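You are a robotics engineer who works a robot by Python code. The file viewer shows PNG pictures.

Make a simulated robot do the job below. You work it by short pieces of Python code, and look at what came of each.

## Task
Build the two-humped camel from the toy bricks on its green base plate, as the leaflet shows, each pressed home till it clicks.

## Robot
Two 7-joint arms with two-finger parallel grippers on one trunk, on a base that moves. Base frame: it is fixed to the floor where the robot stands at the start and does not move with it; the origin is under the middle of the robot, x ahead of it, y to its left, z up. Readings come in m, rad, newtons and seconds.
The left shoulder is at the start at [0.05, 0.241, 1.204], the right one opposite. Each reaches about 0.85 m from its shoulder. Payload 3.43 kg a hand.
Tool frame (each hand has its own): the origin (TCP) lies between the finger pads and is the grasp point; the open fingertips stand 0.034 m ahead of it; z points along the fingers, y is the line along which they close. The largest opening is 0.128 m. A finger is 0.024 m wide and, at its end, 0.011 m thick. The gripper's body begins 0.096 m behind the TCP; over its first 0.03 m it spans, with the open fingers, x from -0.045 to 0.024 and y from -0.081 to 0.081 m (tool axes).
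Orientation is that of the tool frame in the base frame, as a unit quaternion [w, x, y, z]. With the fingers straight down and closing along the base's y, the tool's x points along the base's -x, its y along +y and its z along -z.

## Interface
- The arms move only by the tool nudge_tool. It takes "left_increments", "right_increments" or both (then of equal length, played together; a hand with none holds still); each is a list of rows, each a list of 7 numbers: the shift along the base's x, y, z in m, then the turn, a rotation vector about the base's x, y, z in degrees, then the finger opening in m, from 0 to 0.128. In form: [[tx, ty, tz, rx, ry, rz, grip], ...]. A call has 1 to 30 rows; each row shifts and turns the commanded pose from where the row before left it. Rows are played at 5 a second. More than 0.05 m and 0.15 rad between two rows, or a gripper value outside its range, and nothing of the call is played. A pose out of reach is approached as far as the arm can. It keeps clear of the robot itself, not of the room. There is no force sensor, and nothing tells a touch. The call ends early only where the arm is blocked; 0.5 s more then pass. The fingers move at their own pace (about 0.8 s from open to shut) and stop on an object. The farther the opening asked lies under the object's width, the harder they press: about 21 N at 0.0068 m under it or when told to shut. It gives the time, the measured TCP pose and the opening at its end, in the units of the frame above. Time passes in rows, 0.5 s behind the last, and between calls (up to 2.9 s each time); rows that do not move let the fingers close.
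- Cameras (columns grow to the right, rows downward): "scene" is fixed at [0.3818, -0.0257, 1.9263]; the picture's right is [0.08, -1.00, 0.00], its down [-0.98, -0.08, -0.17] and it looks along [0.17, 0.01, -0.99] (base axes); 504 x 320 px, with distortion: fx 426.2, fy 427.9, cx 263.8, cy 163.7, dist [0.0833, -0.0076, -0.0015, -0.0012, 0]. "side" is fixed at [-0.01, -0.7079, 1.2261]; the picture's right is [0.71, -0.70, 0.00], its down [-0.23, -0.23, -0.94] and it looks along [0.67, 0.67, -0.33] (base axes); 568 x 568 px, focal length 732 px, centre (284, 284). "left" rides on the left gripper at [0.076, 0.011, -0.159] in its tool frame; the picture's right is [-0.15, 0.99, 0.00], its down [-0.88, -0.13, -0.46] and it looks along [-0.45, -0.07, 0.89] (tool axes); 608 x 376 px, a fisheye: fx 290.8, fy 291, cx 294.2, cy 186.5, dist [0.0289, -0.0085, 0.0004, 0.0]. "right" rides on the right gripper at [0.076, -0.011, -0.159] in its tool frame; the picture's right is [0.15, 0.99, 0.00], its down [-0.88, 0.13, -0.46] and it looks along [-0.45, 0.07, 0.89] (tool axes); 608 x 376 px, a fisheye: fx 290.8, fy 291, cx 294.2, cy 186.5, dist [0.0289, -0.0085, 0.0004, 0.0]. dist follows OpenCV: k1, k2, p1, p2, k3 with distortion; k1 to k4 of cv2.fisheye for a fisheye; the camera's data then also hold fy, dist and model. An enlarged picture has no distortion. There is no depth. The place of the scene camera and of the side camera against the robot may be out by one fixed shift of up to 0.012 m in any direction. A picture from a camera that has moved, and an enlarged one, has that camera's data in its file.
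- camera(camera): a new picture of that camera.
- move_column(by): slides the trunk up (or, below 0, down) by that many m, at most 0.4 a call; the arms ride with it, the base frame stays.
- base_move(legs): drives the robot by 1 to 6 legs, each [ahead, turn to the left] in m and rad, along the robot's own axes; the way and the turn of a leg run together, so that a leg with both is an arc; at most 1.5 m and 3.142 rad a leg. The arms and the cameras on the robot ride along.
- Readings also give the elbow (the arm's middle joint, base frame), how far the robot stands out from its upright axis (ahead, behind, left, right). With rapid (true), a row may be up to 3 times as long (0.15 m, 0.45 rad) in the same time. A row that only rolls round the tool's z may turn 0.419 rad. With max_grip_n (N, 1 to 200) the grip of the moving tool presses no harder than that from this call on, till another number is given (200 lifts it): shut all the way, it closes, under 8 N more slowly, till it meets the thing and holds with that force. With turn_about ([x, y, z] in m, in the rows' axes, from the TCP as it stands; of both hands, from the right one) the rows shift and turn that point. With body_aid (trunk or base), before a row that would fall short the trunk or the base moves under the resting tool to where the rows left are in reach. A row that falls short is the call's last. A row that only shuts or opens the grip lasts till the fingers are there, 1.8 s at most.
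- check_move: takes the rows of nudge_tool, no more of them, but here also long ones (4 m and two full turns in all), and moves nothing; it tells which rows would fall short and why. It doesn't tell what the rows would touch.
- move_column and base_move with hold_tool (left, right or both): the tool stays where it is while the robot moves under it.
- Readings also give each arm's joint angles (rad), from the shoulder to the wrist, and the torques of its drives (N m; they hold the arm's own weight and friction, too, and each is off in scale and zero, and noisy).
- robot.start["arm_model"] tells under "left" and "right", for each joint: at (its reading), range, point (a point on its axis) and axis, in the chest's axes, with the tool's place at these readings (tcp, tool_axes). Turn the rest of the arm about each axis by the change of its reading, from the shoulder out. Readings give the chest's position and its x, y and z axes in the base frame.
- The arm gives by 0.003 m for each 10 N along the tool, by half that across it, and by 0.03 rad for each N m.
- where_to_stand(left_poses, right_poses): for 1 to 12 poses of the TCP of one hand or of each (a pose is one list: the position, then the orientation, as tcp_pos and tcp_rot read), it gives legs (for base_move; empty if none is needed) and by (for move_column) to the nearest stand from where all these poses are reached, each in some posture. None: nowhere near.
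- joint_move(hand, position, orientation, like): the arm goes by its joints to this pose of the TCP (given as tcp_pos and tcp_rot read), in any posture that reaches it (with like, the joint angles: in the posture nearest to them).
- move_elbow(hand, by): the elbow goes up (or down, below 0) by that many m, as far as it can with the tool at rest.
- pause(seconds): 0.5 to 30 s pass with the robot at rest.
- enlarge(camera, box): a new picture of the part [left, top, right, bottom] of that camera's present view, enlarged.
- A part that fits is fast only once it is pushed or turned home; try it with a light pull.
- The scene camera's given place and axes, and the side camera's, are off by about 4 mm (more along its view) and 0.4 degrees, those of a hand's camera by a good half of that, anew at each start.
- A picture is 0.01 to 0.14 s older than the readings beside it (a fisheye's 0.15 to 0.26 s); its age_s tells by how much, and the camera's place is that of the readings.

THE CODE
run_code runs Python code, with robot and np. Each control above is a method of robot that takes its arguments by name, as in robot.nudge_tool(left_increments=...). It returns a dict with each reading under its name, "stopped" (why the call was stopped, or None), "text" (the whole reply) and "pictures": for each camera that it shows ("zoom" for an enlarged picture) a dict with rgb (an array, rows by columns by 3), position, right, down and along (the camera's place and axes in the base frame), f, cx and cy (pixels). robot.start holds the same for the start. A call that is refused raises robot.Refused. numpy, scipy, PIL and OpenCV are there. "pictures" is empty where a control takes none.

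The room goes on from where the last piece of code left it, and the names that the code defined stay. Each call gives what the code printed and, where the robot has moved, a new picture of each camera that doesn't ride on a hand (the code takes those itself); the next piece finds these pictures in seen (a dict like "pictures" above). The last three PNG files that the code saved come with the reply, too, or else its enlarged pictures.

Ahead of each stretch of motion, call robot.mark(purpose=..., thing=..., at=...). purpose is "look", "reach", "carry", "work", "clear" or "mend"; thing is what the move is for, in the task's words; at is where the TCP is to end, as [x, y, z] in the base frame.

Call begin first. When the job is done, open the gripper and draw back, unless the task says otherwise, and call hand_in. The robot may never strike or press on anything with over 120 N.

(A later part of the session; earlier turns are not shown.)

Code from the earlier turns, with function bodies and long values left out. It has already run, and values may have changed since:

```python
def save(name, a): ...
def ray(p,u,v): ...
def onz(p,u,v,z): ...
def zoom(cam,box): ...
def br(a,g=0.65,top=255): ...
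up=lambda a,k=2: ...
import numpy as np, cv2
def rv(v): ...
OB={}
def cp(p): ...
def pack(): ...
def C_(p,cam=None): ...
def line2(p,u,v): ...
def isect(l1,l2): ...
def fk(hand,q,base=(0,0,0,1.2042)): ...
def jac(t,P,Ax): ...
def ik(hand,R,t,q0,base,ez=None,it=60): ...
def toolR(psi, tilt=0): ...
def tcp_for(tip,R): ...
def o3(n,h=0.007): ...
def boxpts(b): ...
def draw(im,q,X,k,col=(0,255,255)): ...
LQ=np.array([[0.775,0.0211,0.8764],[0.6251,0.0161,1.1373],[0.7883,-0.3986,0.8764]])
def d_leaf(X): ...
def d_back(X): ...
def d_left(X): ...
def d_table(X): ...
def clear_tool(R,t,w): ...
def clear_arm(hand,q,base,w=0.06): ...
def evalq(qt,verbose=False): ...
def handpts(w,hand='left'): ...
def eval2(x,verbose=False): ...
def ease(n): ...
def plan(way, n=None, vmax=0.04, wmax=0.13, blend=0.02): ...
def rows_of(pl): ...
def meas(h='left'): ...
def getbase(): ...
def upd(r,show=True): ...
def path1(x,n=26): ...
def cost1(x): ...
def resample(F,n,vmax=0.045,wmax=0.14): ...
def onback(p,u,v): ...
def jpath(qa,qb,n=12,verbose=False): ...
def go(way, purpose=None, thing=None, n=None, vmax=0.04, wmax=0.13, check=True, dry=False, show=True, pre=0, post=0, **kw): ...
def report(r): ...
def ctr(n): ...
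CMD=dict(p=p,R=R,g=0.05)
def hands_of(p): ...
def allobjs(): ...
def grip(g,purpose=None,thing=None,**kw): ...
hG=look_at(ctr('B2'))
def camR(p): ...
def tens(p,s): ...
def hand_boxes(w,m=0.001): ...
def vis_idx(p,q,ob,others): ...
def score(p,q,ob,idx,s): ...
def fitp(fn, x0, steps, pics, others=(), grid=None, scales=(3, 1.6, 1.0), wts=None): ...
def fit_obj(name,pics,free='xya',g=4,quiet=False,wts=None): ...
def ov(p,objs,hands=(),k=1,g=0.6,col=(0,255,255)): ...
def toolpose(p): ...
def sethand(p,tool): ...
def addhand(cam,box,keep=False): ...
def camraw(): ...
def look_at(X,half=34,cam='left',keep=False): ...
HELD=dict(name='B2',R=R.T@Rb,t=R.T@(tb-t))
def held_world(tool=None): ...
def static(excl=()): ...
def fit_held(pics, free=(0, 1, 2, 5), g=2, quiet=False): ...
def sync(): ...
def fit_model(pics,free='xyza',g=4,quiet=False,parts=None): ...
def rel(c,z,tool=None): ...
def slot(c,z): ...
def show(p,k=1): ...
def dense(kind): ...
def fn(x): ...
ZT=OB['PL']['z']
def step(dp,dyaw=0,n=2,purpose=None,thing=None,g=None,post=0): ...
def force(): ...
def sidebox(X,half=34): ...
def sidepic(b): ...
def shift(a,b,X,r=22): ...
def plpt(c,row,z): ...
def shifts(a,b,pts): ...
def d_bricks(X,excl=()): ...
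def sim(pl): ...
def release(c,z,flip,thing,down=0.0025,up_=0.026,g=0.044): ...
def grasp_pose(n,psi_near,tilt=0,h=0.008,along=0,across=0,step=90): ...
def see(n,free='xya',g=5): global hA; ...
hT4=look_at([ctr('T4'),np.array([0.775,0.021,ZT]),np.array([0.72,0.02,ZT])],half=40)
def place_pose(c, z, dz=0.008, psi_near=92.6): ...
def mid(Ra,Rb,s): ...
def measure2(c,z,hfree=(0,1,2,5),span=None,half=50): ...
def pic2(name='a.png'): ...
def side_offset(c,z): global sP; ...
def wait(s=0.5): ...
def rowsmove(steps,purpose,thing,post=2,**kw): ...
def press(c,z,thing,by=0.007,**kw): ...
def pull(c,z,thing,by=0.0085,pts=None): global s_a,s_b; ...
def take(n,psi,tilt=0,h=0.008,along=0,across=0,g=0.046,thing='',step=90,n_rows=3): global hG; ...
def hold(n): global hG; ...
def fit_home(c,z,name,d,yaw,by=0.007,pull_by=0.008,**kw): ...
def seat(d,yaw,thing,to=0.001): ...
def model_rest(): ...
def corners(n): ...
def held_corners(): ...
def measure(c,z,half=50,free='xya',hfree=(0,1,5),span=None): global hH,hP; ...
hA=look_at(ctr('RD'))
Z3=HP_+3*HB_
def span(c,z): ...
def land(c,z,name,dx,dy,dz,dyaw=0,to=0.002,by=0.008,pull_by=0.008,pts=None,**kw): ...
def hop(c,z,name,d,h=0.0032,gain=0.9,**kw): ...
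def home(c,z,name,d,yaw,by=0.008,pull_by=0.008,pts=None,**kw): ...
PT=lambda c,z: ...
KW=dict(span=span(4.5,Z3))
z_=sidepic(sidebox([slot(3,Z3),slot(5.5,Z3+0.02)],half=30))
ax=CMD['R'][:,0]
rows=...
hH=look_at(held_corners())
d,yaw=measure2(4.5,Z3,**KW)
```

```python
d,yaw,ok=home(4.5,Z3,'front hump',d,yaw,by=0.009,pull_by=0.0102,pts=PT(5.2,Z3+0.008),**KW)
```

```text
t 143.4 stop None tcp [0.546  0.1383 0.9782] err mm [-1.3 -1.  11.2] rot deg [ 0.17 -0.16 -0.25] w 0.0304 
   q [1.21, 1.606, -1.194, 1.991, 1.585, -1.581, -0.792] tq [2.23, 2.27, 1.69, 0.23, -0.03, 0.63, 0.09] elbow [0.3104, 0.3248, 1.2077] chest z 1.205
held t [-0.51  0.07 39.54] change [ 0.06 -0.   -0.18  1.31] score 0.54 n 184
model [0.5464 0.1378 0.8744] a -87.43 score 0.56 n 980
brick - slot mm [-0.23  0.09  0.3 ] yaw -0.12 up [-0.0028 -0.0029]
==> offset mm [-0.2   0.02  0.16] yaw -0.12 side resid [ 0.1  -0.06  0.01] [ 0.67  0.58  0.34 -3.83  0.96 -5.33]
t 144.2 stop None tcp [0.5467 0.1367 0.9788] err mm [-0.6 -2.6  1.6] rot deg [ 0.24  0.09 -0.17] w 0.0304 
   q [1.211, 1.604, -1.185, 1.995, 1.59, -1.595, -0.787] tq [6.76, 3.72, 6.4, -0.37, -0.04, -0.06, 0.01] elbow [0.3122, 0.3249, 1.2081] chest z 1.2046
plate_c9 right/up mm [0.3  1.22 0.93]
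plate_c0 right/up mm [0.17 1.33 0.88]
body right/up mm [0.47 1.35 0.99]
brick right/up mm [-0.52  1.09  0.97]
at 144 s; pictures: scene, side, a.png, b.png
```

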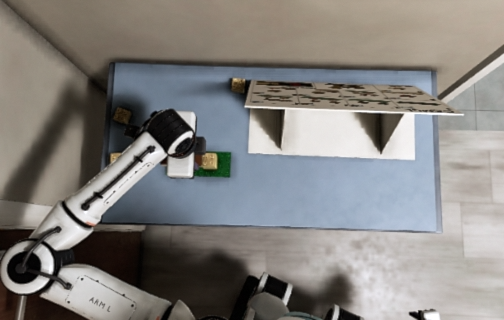

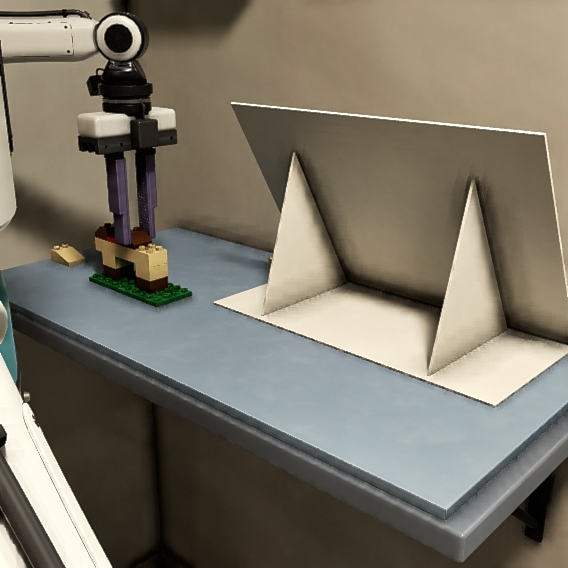

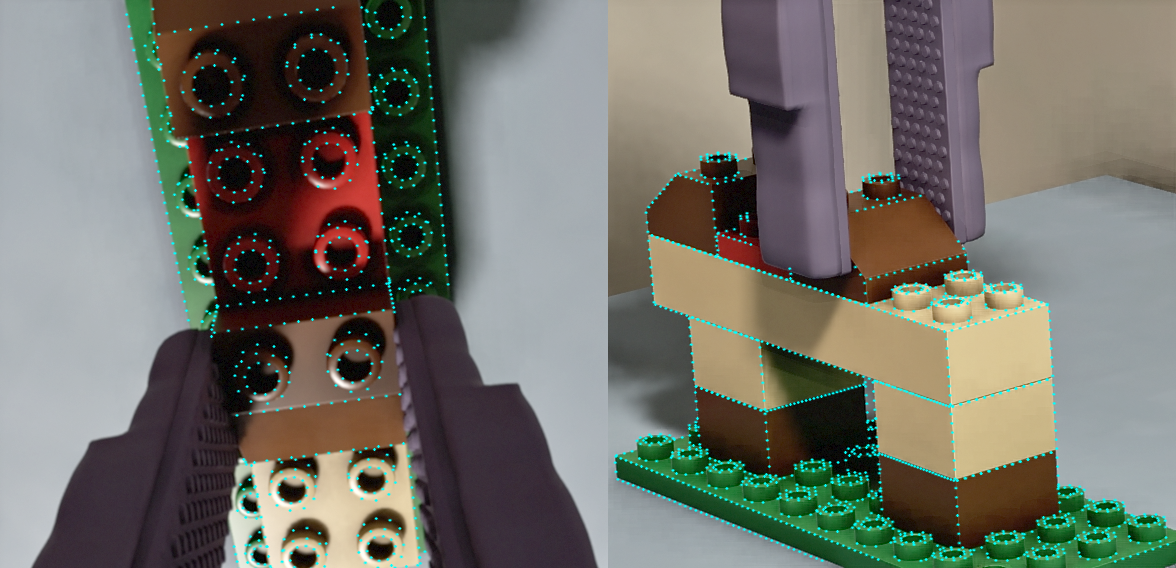

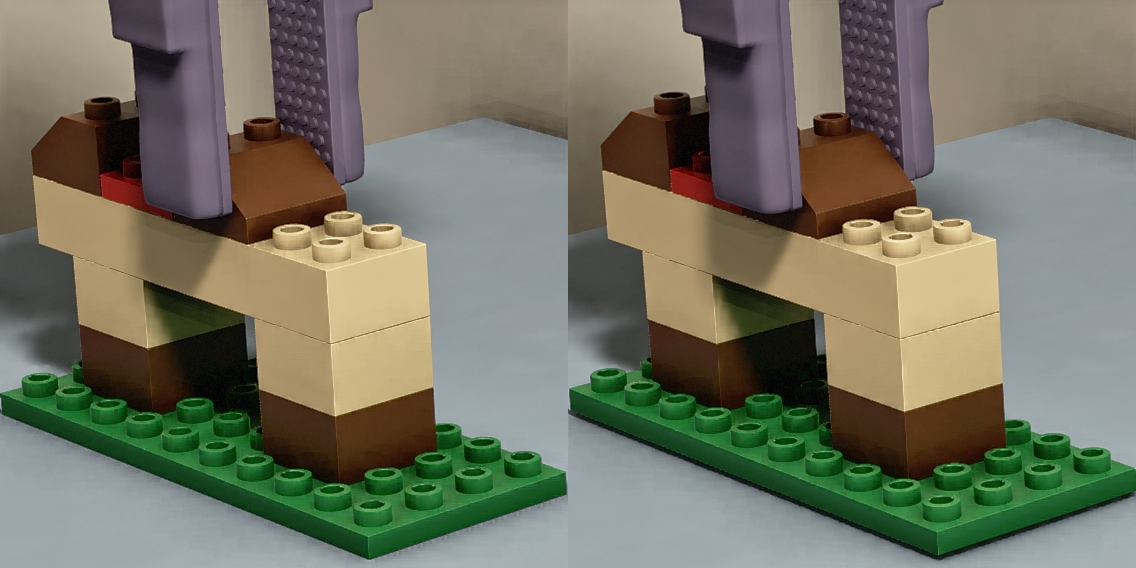

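```python
release(4.5,Z3,0,'front hump',down=0.0018,up_=0.03);OB['PL'].update(x=0.5468,y=0.1374,z=ZT,a=np.radians(-87.35));sync()
q=cp(hT4)
for uv in((577,908),(583,883),(433,0),(510,440)): print(uv,onz(q,uv[0]/2,uv[1]/2,ZT+0.002))
print(OB['T4'])
# the leaflet's side edge seen from the hand camera: put it on the plane through the known slope
o,dv=ray(q,0/2,812/2);n_=np.cross(LQ[1]-LQ[0],LQ[2]-LQ[0]);print('edge',o+dv*((LQ[0]-o)@n_)/(dv@n_))
z_=sidepic(sidebox([slot(-0.5,Z3),slot(7.5,Z3),slot(3,Z3+0.03)],half=30));save('a.png',up(br(z_['rgb'],0.5)))
zs=zoom('scene',[205,58,289,111]);zs.update(cam='scene',half=1,tool=z_['tool']);save('b.png',show(zs,2))
```

```text
t 145.9 stop None tcp [0.5447 0.1363 1.0066] err mm [-2.6 -3.   1.2] rot deg [ 0.17 -0.16 -0.25] w 0.0436 
   q [1.25, 1.6, -1.127, 1.993, 1.627, -1.679, -0.782] tq [6.13, 3.02, 6.06, -0.9, -0.06, -0.14, 0.05] elbow [0.308, 0.3215, 1.2096] chest z 1.2048
(577, 908) [0.776  0.0192 0.8747]
(583, 883) [0.7727 0.0203 0.8747]
(433, 0) [0.6865 0.0179 0.8747]
(510, 440) [0.7246 0.0191 0.8747]
{'kind': 'b22', 'x': 0.7535581074677465, 'y': 0.053257800028637774, 'z': 0.8726900085584254, 'a': -0.01900204144125556}
edge [0.746  0.0033 0.9279]
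at 146 s; pictures: scene, side, a.png, b.png
```

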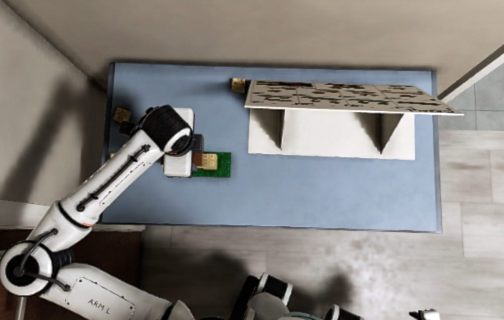

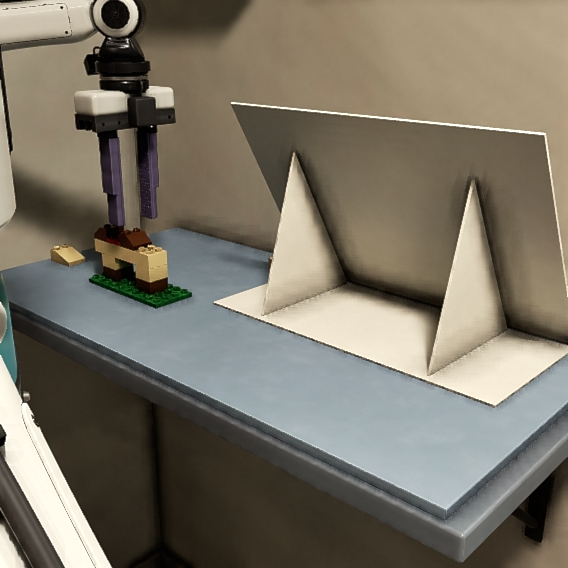

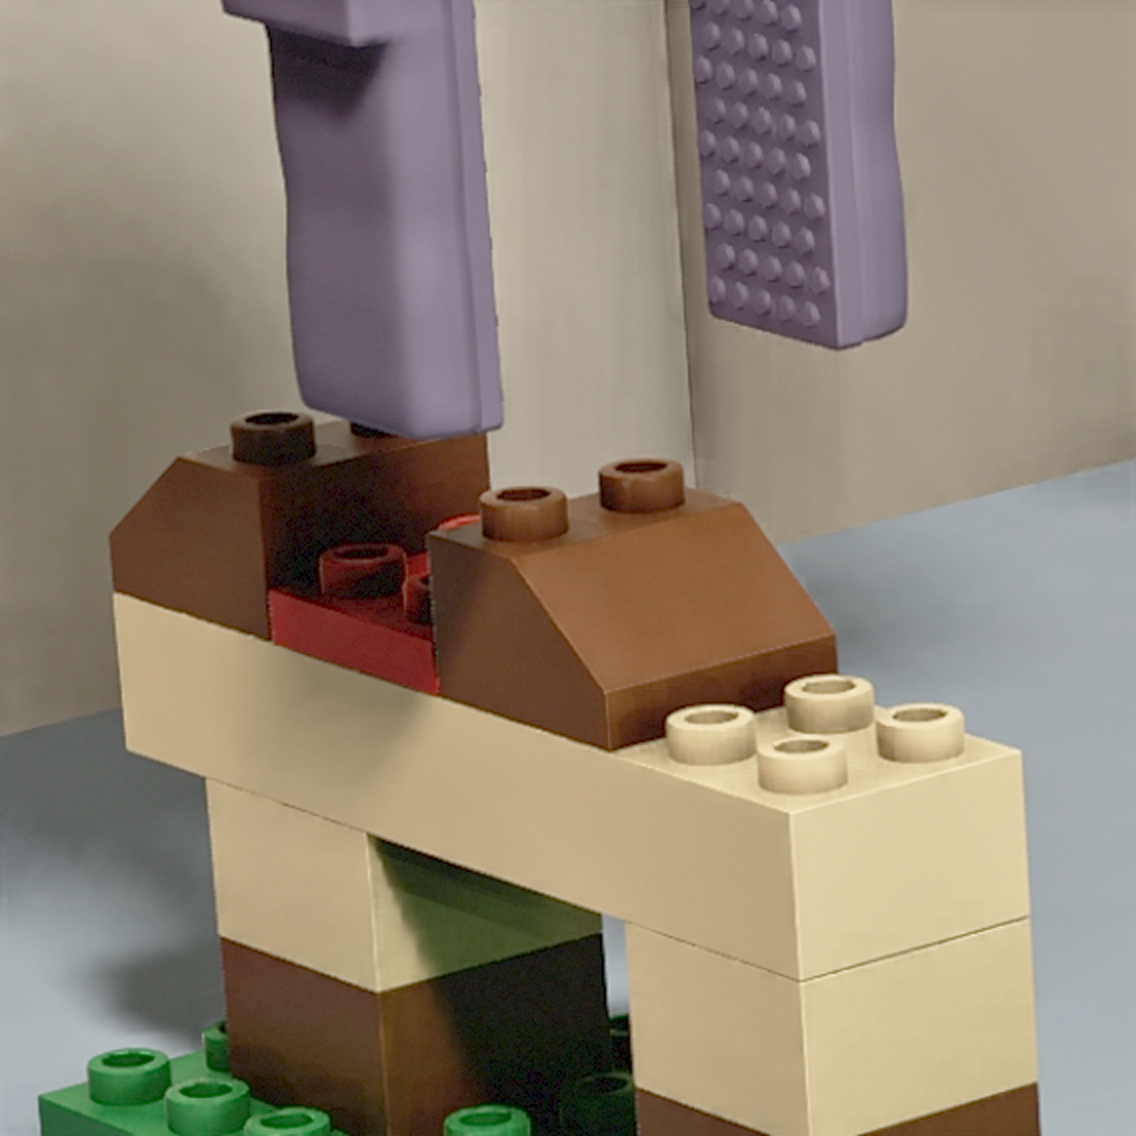

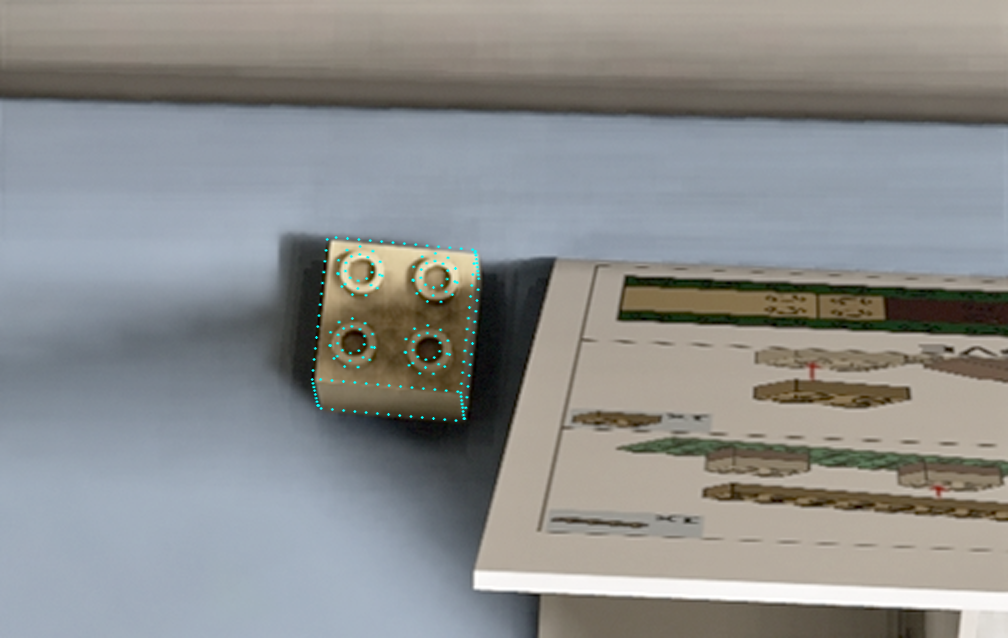

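```python
LQ=np.array([[0.776,0.0210,0.8747],[0.6255,0.0170,1.136],[0.7893,-0.3986,0.8747]])
def t4pose(h,dy=0,roll=-4):
    o=OB['T4'];psi=np.degrees(o['a'])+180;R=rv([np.radians(roll),0,0])@toolR(psi,-3)
    tip=np.array([o['x']-0.004,o['y']+0.0014+dy,ZT+0.006])
    tip=tip-R[:,2]*(h-0.006)/abs(R[2,2])*np.array([0,1,1])
    return tcp_for(tip,R),R
for h in(0.006,0.015,0.03):
    pg,Rg=t4pose(h);print(h,pg,clear_tool(Rg,pg,0.04),d_bricks(handpts(0.04)[1]@Rg.T+pg))
pg,Rg=t4pose(0.03,0.004)
way=[(np.array([0.66,0.15,1.005]),mid(CMD['R'],Rg,0.7),0.04),(np.array([0.742,0.115,0.975]),Rg,0.04),(pg+[0,0.003,0.015],Rg,0.04),(pg,Rg,0.04)]
pl=go(way,dry=True,vmax=0.025,wmax=0.145)
for i in range(0,len(pl[0]),2): print(i,pl[0][i],clear_tool(pl[1][i],pl[0][i],0.04))
```

```text
0.006 [0.7478 0.0571 0.9126] {'leaf': (0.019, 0.002), 'back': (0.026, 0.053), 'left': (0.36, 0.397)} (0.0018, 'T4')
0.015 [0.7478 0.0577 0.9216] {'leaf': (0.023, 0.003), 'back': (0.026, 0.053), 'left': (0.359, 0.397)} (0.0015, 'T4')
0.03 [0.7478 0.0588 0.9366] {'leaf': (0.031, 0.004), 'back': (0.026, 0.053), 'left': (0.358, 0.396)} (0.0072, 'T4')
fingers to bricks (0.0071, 'T4', 16) held to bricks None
16 rows; clear leaf/back/left/table [0.0081 0.0276 0.0902 0.0259] ik 0.000 [ 1.28  0.93 -1.16  1.09  1.38 -1.56  0.44] [0.4575 0.1931 1.1551] every row is in reach
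0 [0.5473 0.1393 1.0054] {'leaf': (0.098, 0.122), 'back': (0.197, 0.229), 'left': (0.25, 0.315)}
2 [0.5639 0.1409 1.0054] {'leaf': (0.092, 0.124), 'back': (0.177, 0.211), 'left': (0.245, 0.327)}
4 [0.5933 0.1437 1.0053] {'leaf': (0.087, 0.12), 'back': (0.147, 0.18), 'left': (0.241, 0.317)}
6 [0.624  0.1466 1.0051] {'leaf': (0.079, 0.104), 'back': (0.122, 0.152), 'left': (0.245, 0.308)}
8 [0.6557 0.1478 1.0037] {'leaf': (0.065, 0.096), 'back': (0.102, 0.125), 'left': (0.259, 0.303)}
10 [0.6955 0.1348 0.992 ] {'leaf': (0.062, 0.078), 'back': (0.071, 0.093), 'left': (0.278, 0.316)}
12 [0.7346 0.1137 0.9757] {'leaf': (0.052, 0.06), 'back': (0.036, 0.062), 'left': (0.303, 0.34)}
14 [0.7464 0.0773 0.9555] {'leaf': (0.04, 0.024), 'back': (0.026, 0.053), 'left': (0.34, 0.377)}
16 [0.7478 0.0628 0.9366] {'leaf': (0.031, 0.008), 'back': (0.026, 0.052), 'left': (0.354, 0.392)}
at 146 s; pictures: scene, side
```

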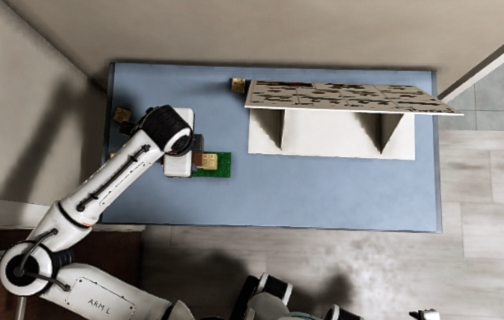

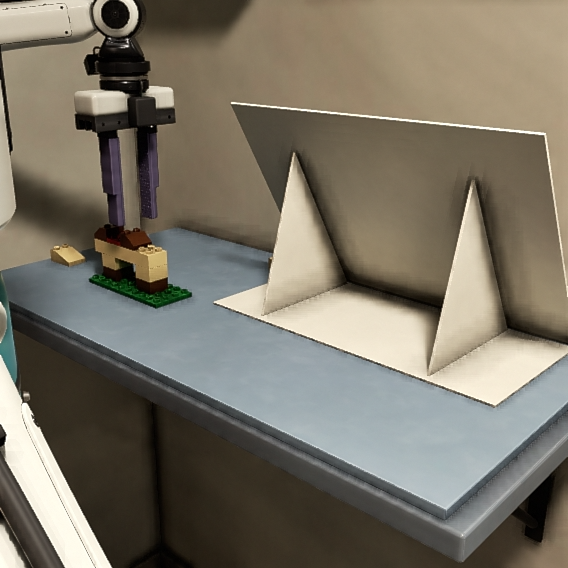

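```python
CMD['g']=0.04
go(way,'reach','tan brick by the leaflet for the neck',vmax=0.025,wmax=0.145,post=3)
see('T4');hL=look_at([ctr('T4'),np.array([0.776,0.02,ZT]),np.array([0.73,0.02,0.95])],half=44)
im=show(hL,2);draw(im,cp(hL),LQ[0]+(LQ[1]-LQ[0])*np.linspace(0,0.4,30)[:,None],2,(255,0,0));save('a.png',im);save('b.png',up(br(camraw()['rgb'])))
```

```text
fingers to bricks (0.0071, 'T4', 16) held to bricks None
19 rows; clear leaf/back/left/table [0.0081 0.0276 0.0902 0.0259] ik 0.000 [ 1.28  0.93 -1.16  1.09  1.38 -1.56  0.44] [0.4575 0.1931 1.1551] every row is in reach
t 149.8 stop None tcp [0.7444 0.0617 0.9379] err mm [-3.4 -1.1  1.3] rot deg [ 0.13  0.17 -0.05] w 0.0395 
   q [1.251, 0.939, -1.124, 1.119, 1.358, -1.576, 0.454] tq [14.23, 3.83, 6.04, 1.75, 0.18, 0.03, 0.04] elbow [0.4558, 0.1965, 1.1538] chest z 1.2065
T4 fit [0.7537 0.0541 0.8727] a -0.90 score 0.58 n 310
moved by mm 0.8
at 150 s; pictures: scene, side, a.png, b.png
```

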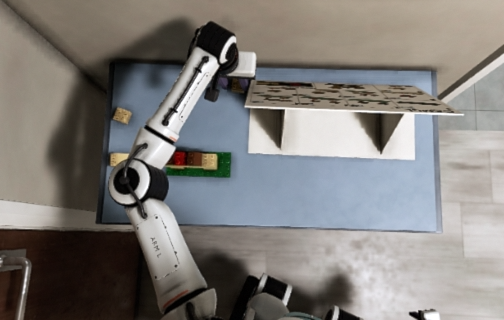

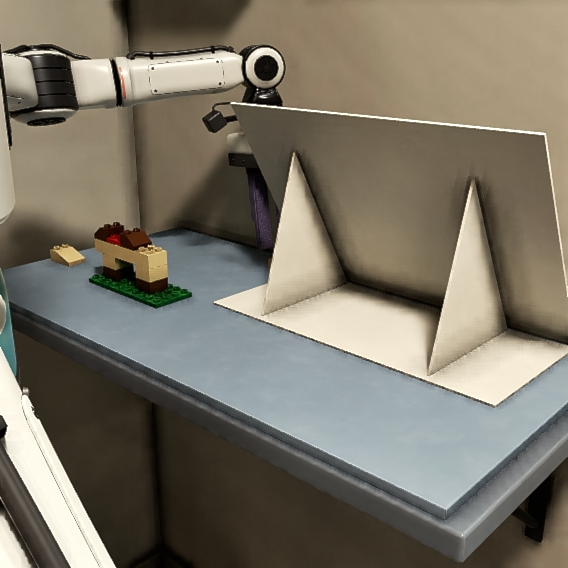

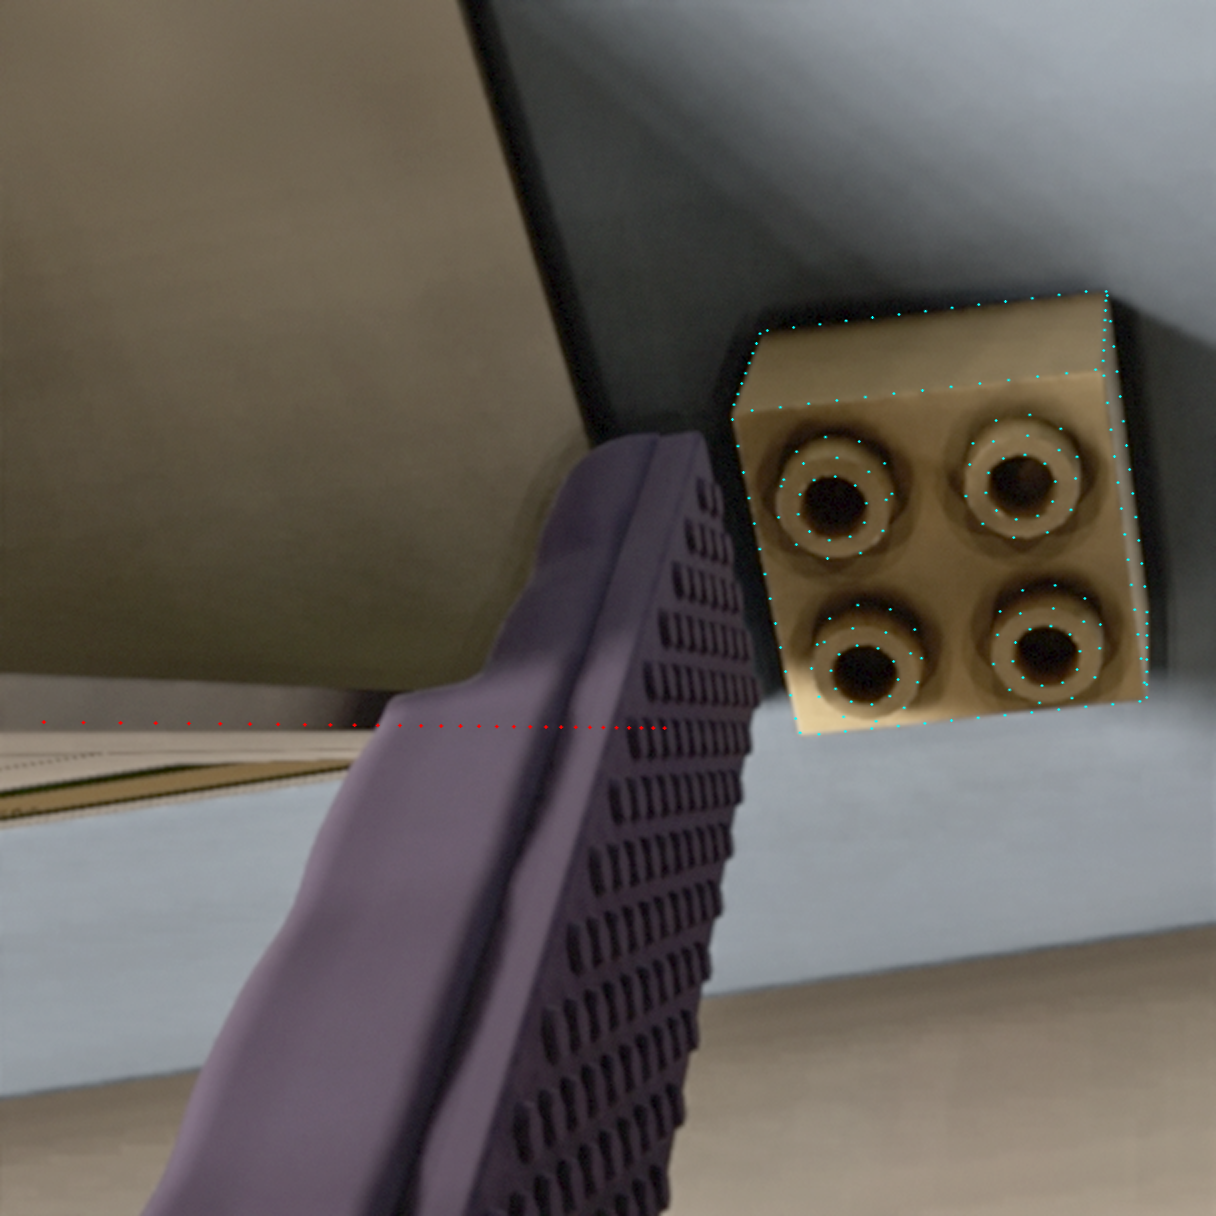

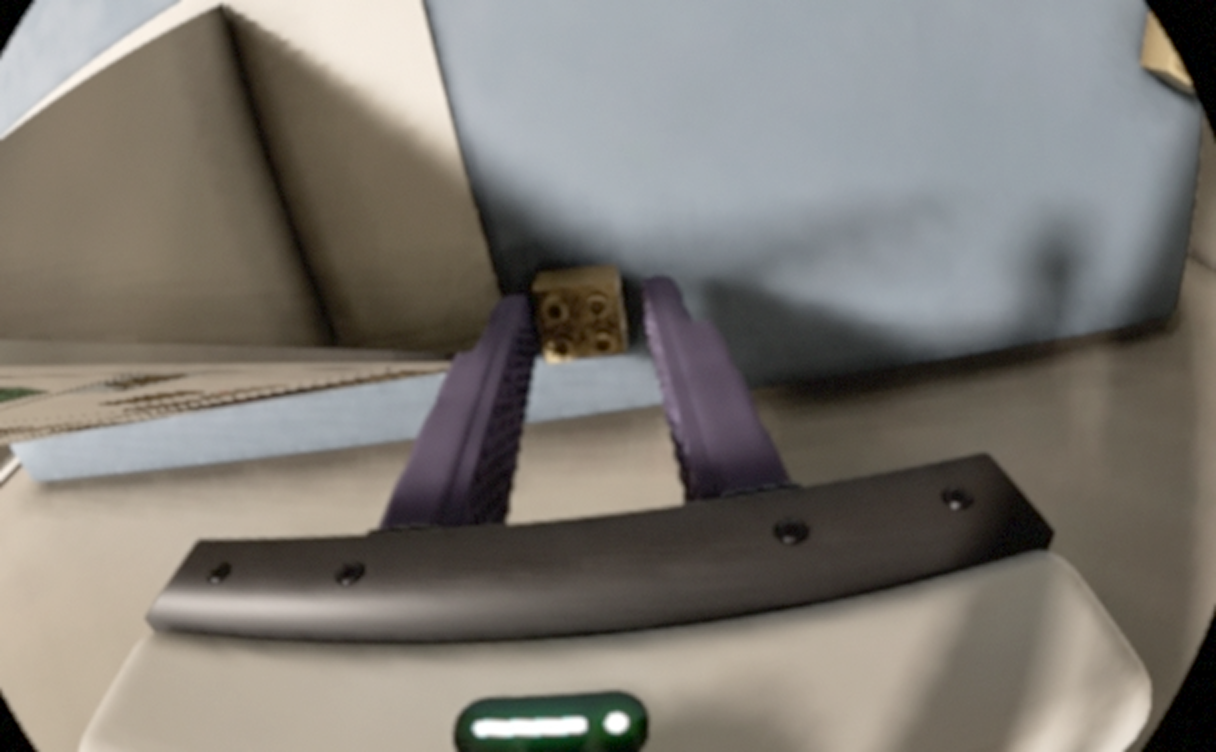

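```python
def gapinfo():
    t,R,w=meas();R=CMD['R'];o=OB['T4'];tip=t+R[:,2]*0.034;inner=tip-R[:,1]*(w/2)
    print('tip h %.1f mm; inner face to brick %.1f mm; along %.1f mm'%((tip[2]-ZT)*1000,((o['y']-0.0158)-inner[1])*1000,(o['x']-tip[0])*1000),clear_tool(R,t,w))
gapinfo()
pg,Rg=t4pose(0.019);dp=pg-meas()[0]
rowsmove([(dp[0]*0.7,dp[1]*0.7,dp[2]*0.3),(dp[0]*0.3,dp[1]*0.3,dp[2]*0.4),(0,0,dp[2]*0.3)],'reach','tan brick by the leaflet for the neck',post=3)
see('T4');gapinfo();save('a.png',show(hA))
```

```text
tip h 31.3 mm; inner face to brick -1.3 mm; along 7.5 mm {'leaf': (0.029, 0.007), 'back': (0.029, 0.056), 'left': (0.355, 0.392)}
t 151.1 stop None tcp [0.7489 0.0577 0.9252] err mm [-2.4 -2.2  1. ] rot deg [ 0.13 -0.06  0.07] w 0.0395 
   q [1.237, 0.916, -1.127, 1.086, 1.349, -1.552, 0.442] tq [14.19, 3.13, 5.39, 2.03, 0.08, 0.02, 0.07] elbow [0.4596, 0.1908, 1.1471] chest z 1.2065
T4 fit [0.754  0.0531 0.8727] a -0.83 score 0.56 n 310
moved by mm 1.0
tip h 18.6 mm; inner face to brick 1.7 mm; along 3.3 mm {'leaf': (0.026, 0.003), 'back': (0.025, 0.052), 'left': (0.36, 0.397)}
at 151 s; pictures: scene, side, a.png
```

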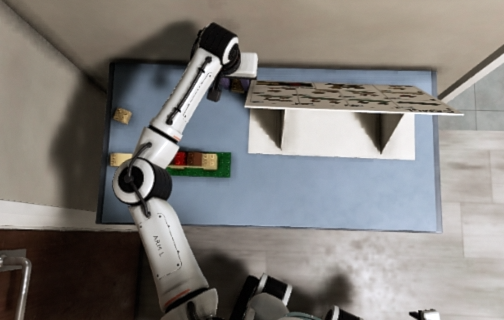

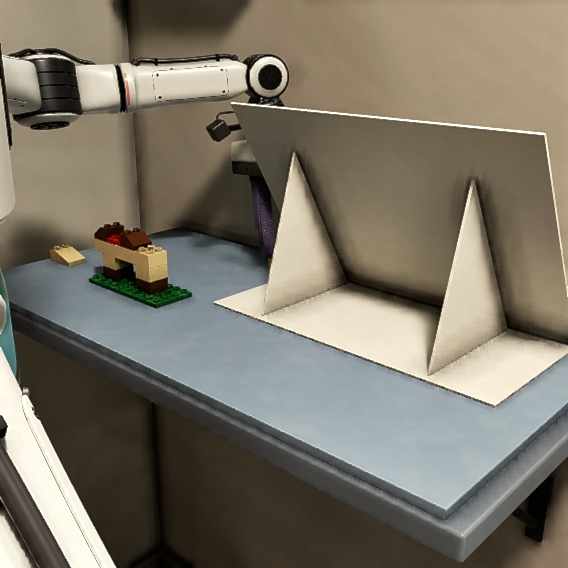

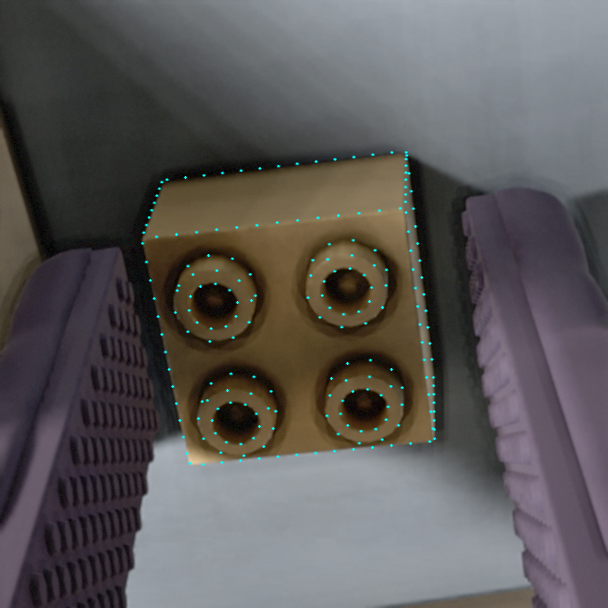

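```python
err=meas()[0]-CMD['p']
p1=CMD['p']+np.array([-0.0007,-0.0007,-0.0125]);R1=CMD['R']
o=OB['T4'];R2=toolR(np.degrees(o['a'])+180,-3);p2=tcp_for([o['x']-0.0042,o['y']+0.008,ZT+0.006],R2)-err
pl=(np.array([CMD['p'],CMD['p']+(p1-CMD['p'])*0.4,CMD['p']+(p1-CMD['p'])*0.8,p1,(p1+p2)/2+[0,0.001,0],p2]),np.array([R1,R1,R1,R1,mid(R1,R2,0.5),R2]),np.full(6,0.04))
for i in range(6): print(pl[0][i]+err,clear_tool(pl[1][i],pl[0][i]+err,0.04))
robot.mark(purpose='reach',thing='tan brick by the leaflet for the neck',at=[float(v) for v in p2])
r=upd(robot.nudge_tool(left_increments=rows_of(pl)+[[0.]*6+[0.04],[0.]*7]),show=False);CMD.update(p=p2,R=R2,g=0.);report(r)
o['y']+=0.008;hold('T4');save('a.png',show(hG))
```

```text
[0.7489 0.0577 0.9252] {'leaf': (0.026, 0.003), 'back': (0.025, 0.052), 'left': (0.36, 0.397)}
[0.7486 0.0574 0.9202] {'leaf': (0.023, 0.003), 'back': (0.025, 0.052), 'left': (0.36, 0.397)}
[0.7483 0.0571 0.9152] {'leaf': (0.021, 0.002), 'back': (0.025, 0.052), 'left': (0.36, 0.397)}
[0.7482 0.057  0.9127] {'leaf': (0.019, 0.002), 'back': (0.025, 0.052), 'left': (0.36, 0.397)}
[0.7481 0.0601 0.9127] {'leaf': (0.018, 0.004), 'back': (0.026, 0.052), 'left': (0.363, 0.397)}
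[0.748  0.0612 0.9126] {'leaf': (0.017, 0.005), 'back': (0.026, 0.052), 'left': (0.367, 0.4)}
t 153.2 stop None tcp [0.7495 0.0599 0.9149] err mm [-0.9 -3.4  3.2] rot deg [ 0.02 -0.21  0.15] w 0.0305 
   q [1.265, 0.906, -1.213, 1.093, 1.326, -1.536, 0.482] tq [14.2, 3.2, 5.73, 0.79, 0.02, -0.05, 0.04] elbow [0.4631, 0.1864, 1.1492] chest z 1.2048
T4 fit [0.7555 0.0599 0.8727] a -0.80 score 0.52 n 222
held t [-4.04  0.02 43.04] change [-0.27 -0.02  0.58  0.72] score 0.52 n 223
at 153 s; pictures: scene, side, a.png
```

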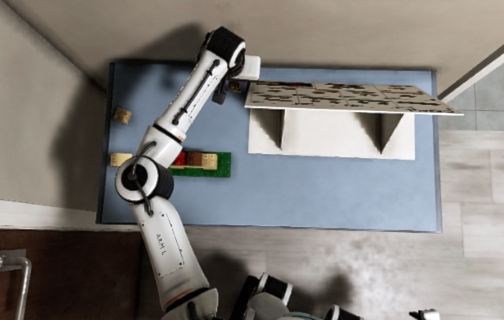

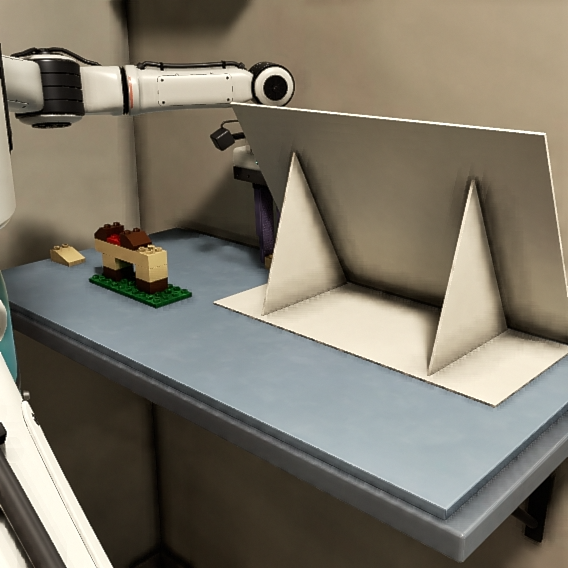

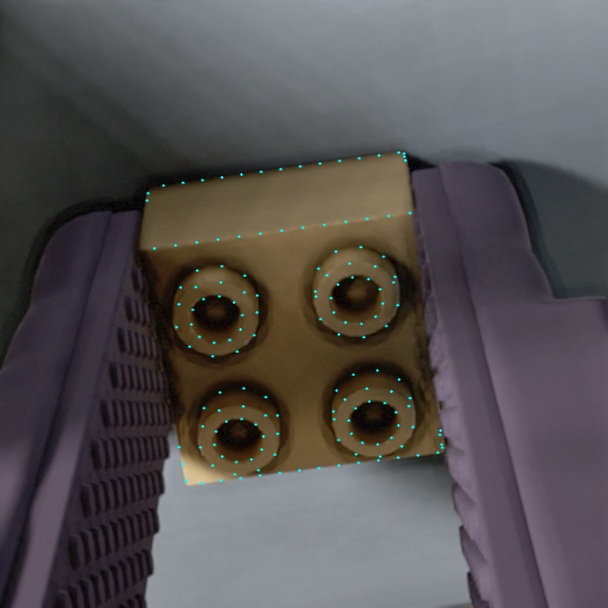

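```python
pt,Rt=place_pose(7.5,Z3,dz=0.006)
print(pt,Rt, slot(7.5,Z3))
R0=CMD['R'];p0=CMD['p']
way=[(p0+np.array([0,0.004,0.02]),R0,0.),(np.array([0.745,0.105,0.975]),R0,0.),(np.array([0.68,0.125,1.02]),mid(R0,Rt,0.25),0.),(np.array([0.59,0.11,1.025]),mid(R0,Rt,0.8),0.),(pt+np.array([0,0,0.025]),Rt,0.),(pt,Rt,0.)]
go(way,'carry','tan brick for the neck',dry=True,post=3)
```

```text
[0.5487 0.0957 0.9855] [[-0.0463  0.9989  0.0024]
 [ 0.9976  0.0463 -0.0523]
 [-0.0523 -0.     -0.9986]] [0.549  0.0895 0.9367]
fingers to bricks (0.0097, 'BD', 17) held to bricks (0.0016, 'BD', 17)
20 rows; clear leaf/back/left/table [0.0117 0.0253 0.0954 0.0031] ik 0.000 [ 1.25  1.54 -1.18  2.02  1.62 -1.59 -0.7 ] [0.3303 0.3145 1.2025] every row is in reach
at 153 s; pictures: scene, side
```

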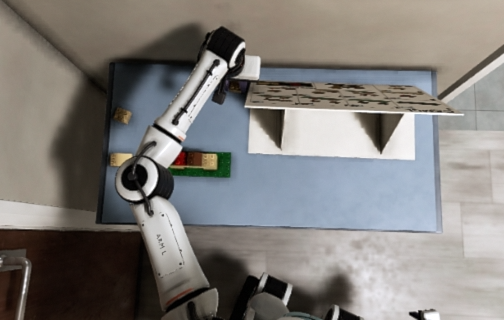

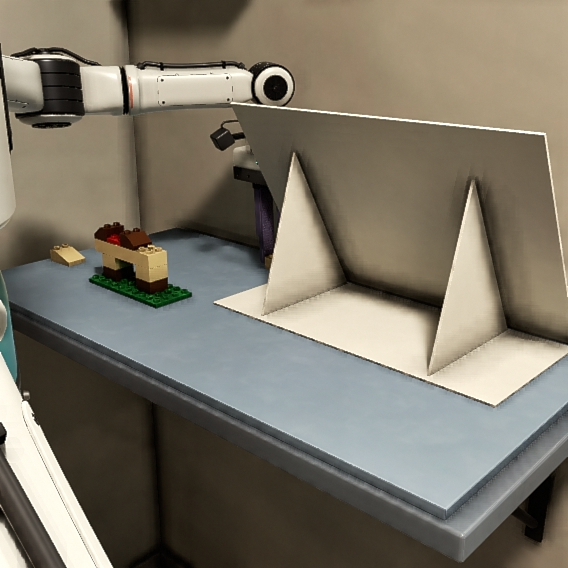

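```python
a=robot.camera(camera='scene')['pictures']['scene'];b=robot.camera(camera='side')['pictures']['side']
save('a.png',up(a['rgb'],2) if True else a['rgb']);save('b.png',b['rgb'])
```

```text
at 153 s; pictures: a.png, b.png
```

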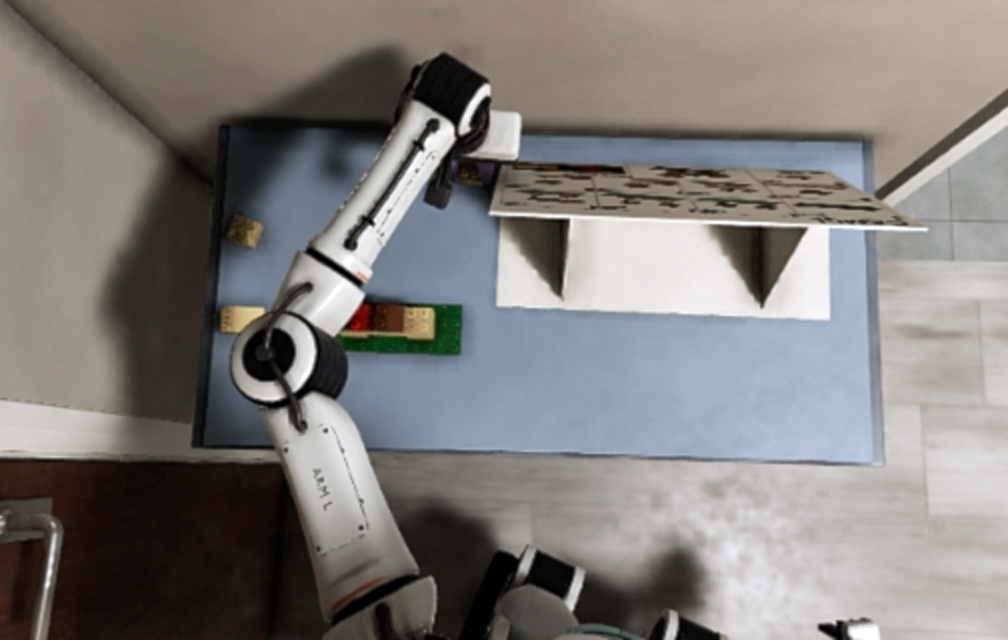

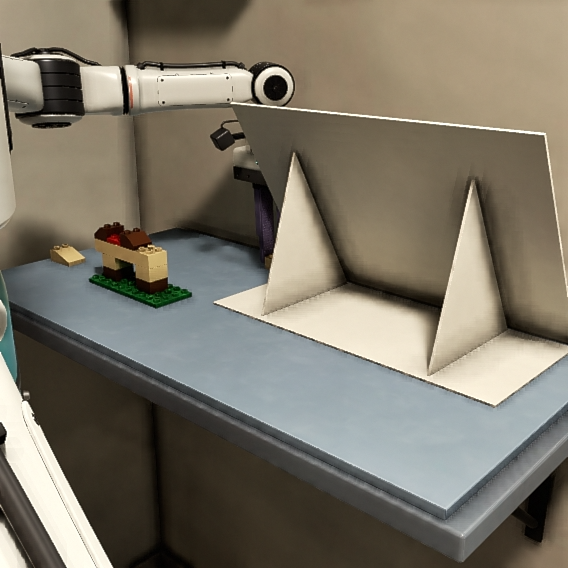

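```python
way=[(p0+np.array([0,0.005,0.018]),R0,0.),(np.array([0.745,0.108,0.970]),R0,0.),(np.array([0.68,0.128,1.02]),mid(R0,Rt,0.25),0.),(np.array([0.59,0.112,1.025]),mid(R0,Rt,0.8),0.),(pt+np.array([0,0,0.025]),Rt,0.),(pt+np.array([0,0,0.001]),Rt,0.)]
go(way,'carry','tan brick for the neck',post=3)
c,z=7.5,Z3
KW=dict(span=span(c,z))
d,yaw=measure2(c,z,**KW);pic2()
```

```text
fingers to bricks (0.0107, 'BD', 17) held to bricks (0.0026, 'BD', 17)
20 rows; clear leaf/back/left/table [0.0117 0.0253 0.0954 0.0031] ik 0.000 [ 1.25  1.53 -1.18  2.02  1.62 -1.59 -0.7 ] [0.3304 0.3145 1.2026] every row is in reach
t 157.3 stop None tcp [0.5456 0.0953 0.9888] err mm [-3.1 -0.4  2.3] rot deg [ 0.08  0.23 -0.07] w 0.0305 
   q [1.178, 1.534, -1.105, 2.023, 1.627, -1.607, -0.696] tq [7.31, 3.91, 6.49, -0.31, 0.11, -0.04, 0.09] elbow [0.3307, 0.3153, 1.2033] chest z 1.2048
held t [-3.64  0.12 42.27] change [ 0.39  0.1  -0.78 -3.14] score 0.62 n 221
model [0.5453 0.1357 0.8731] a -87.38 score 0.55 n 769
brick - slot mm [-1.64  1.74  9.63] yaw 0.14 up [ 0.0042 -0.0014]
==> offset mm [-1.52  2.12 10.59] yaw 0.14 side resid [ 0.24 -0.13  0.1 ] [ 0.64  0.69 -0.11 -2.45  1.59 -5.23]
at 157 s; pictures: scene, side, a.png
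```

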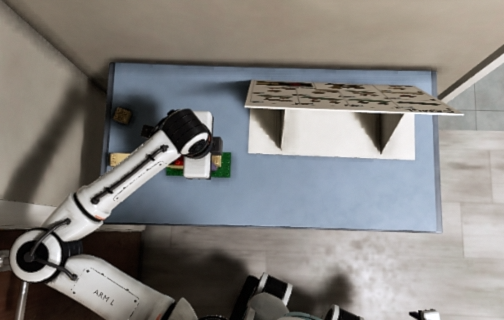

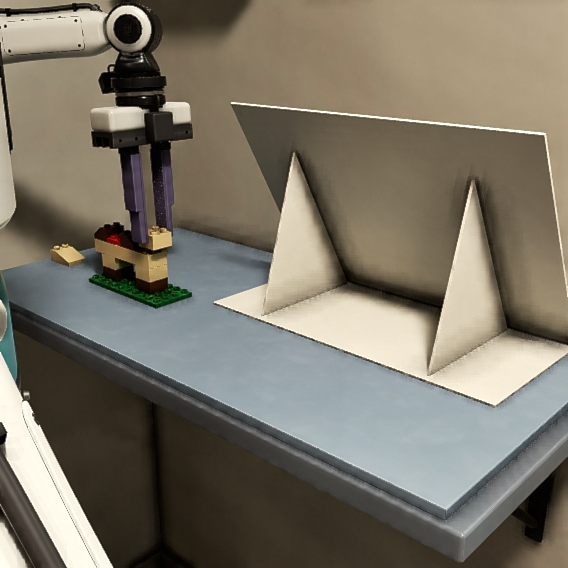

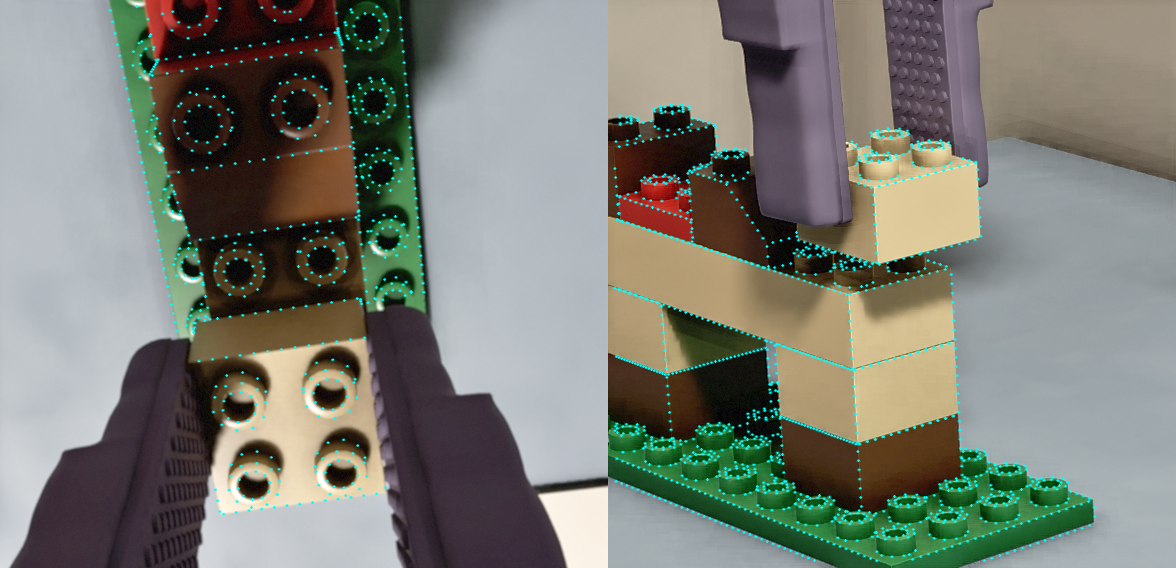

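```python
rowsmove([(0.0016,-0.0021,-0.0025),(0,0,-0.0027)],'carry','tan brick for the neck',post=3)
d,yaw=measure2(c,z,**KW);pic2()
```

```text
t 158.4 stop None tcp [0.5484 0.0929 0.9844] err mm [-1.9 -0.7  3.1] rot deg [ 0.08  0.23 -0.15] w 0.0305 
   q [1.169, 1.52, -1.11, 2.014, 1.614, -1.597, -0.693] tq [6.89, 5.04, 6.18, -0.21, 0.02, 0.03, 0.01] elbow [0.3363, 0.3132, 1.2015] chest z 1.2048
held t [-3.82 -0.01 42.75] change [-0.17 -0.13  0.49 -2.12] score 0.61 n 223
model [0.5452 0.1365 0.8742] a -87.49 score 0.54 n 744
brick - slot mm [ 1.21 -1.62  3.72] yaw 0.30 up [ 0.0042 -0.0013]
==> offset mm [ 1.3  -0.87  5.39] yaw 0.30 side resid [ 0.08 -0.02  0.09] [ 0.65  0.68  0.45 -3.56  1.25 -3.43]
at 158 s; pictures: scene, side, a.png
```

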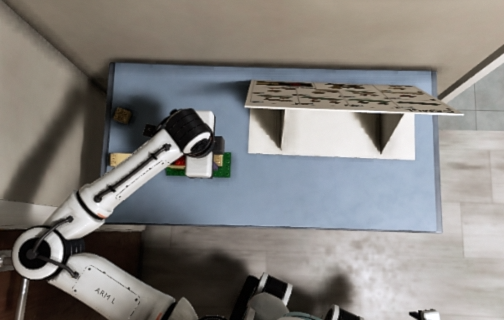

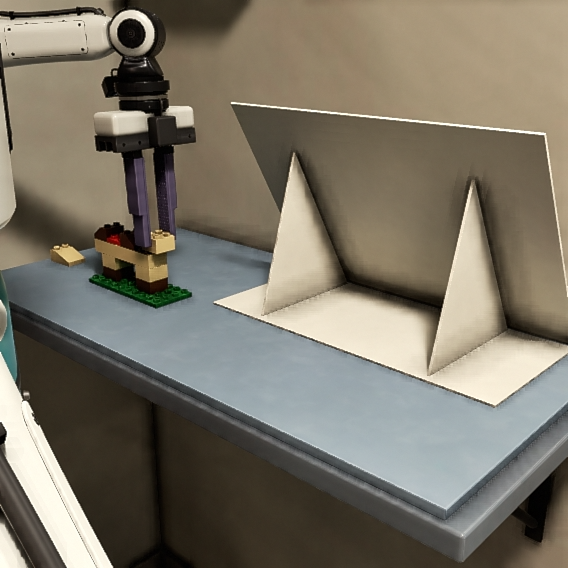

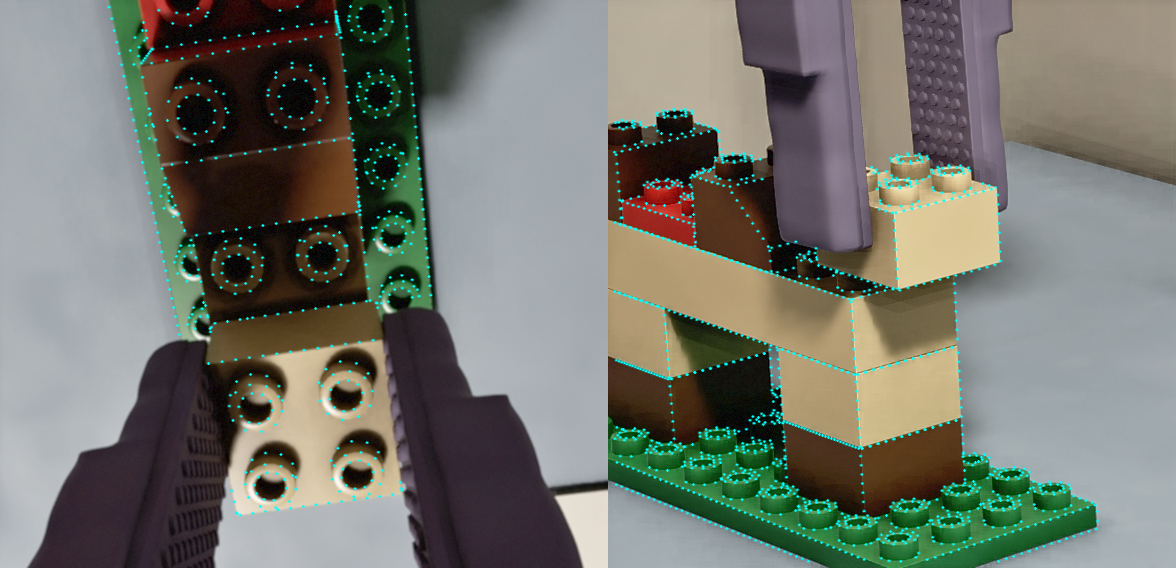

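```python
d,yaw,ok=land(c,z,'first neck brick',-0.0012,0.0008,0.0054,-0.2,by=0.007,pull_by=0.0075,pts=PT(c,z),**KW);print(ok)
```

```text
t 159.5 stop None tcp [0.5469 0.0934 0.9814] err mm [-2.2 -1.   3.5] rot deg [-0.    0.14  0.06] w 0.0305 
   q [1.162, 1.527, -1.114, 2.019, 1.613, -1.585, -0.693] tq [6.12, 4.12, 5.34, -0.18, -0.09, -0.08, 0.06] elbow [0.3314, 0.3141, 1.1996] chest z 1.2049
held t [-3.83  0.   42.76] change [-0.01  0.01  0.    0.02] score 0.61 n 224
model [0.5452 0.136  0.8737] a -87.47 score 0.55 n 729
brick - slot mm [-0.25 -0.67  1.2 ] yaw 0.27 up [0.0028 0.0001]
==> offset mm [-0.12  0.05  2.88] yaw 0.27 side resid [ 0.18 -0.08  0.12] [ 0.65  0.68  0.26 -3.03  1.28 -3.66]
t 160.4 stop None tcp [0.5475 0.0928 0.9774] err mm [-1.6 -1.6  6.5] rot deg [0.08 0.07 0.06] w 0.0305 
   q [1.155, 1.527, -1.117, 2.019, 1.606, -1.574, -0.695] tq [3.14, 3.58, 3.08, -0.26, -0.19, 0.1, 0.07] elbow [0.3314, 0.3141, 1.1996] chest z 1.206
held t [-3.79  0.05 42.53] change [ 0.04  0.05 -0.23  0.02] score 0.62 n 212
model [0.5458 0.1354 0.8723] a -87.43 score 0.55 n 710
brick - slot mm [-0.17 -0.56 -1.19] yaw 0.24 up [ 0.0014 -0.0014]
==> offset mm [-0.1  -0.07 -0.09] yaw 0.24 side resid [ 0.08 -0.03  0.07] [ 0.65  0.69 -0.61 -1.67  1.25 -4.6 ]
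t 161.1 stop None tcp [0.5467 0.0931 0.9801] err mm [-2.4 -1.3  1.7] rot deg [-0.    0.14  0.06] w 0.0305 
   q [1.159, 1.527, -1.112, 2.019, 1.613, -1.583, -0.695] tq [8.15, 3.92, 6.57, -0.43, 0.15, -0.14, -0.03] elbow [0.3314, 0.3141, 1.1996] chest z 1.2052
plate_c9 right/up mm [-0.48  0.9   0.91]
plate_c0 right/up mm [-0.47  0.16  0.94]
body right/up mm [-0.4   0.86  0.98]
brick right/up mm [-0.5   1.56  1.  ]
True
at 161 s; pictures: scene, side, a.png, b.png
```

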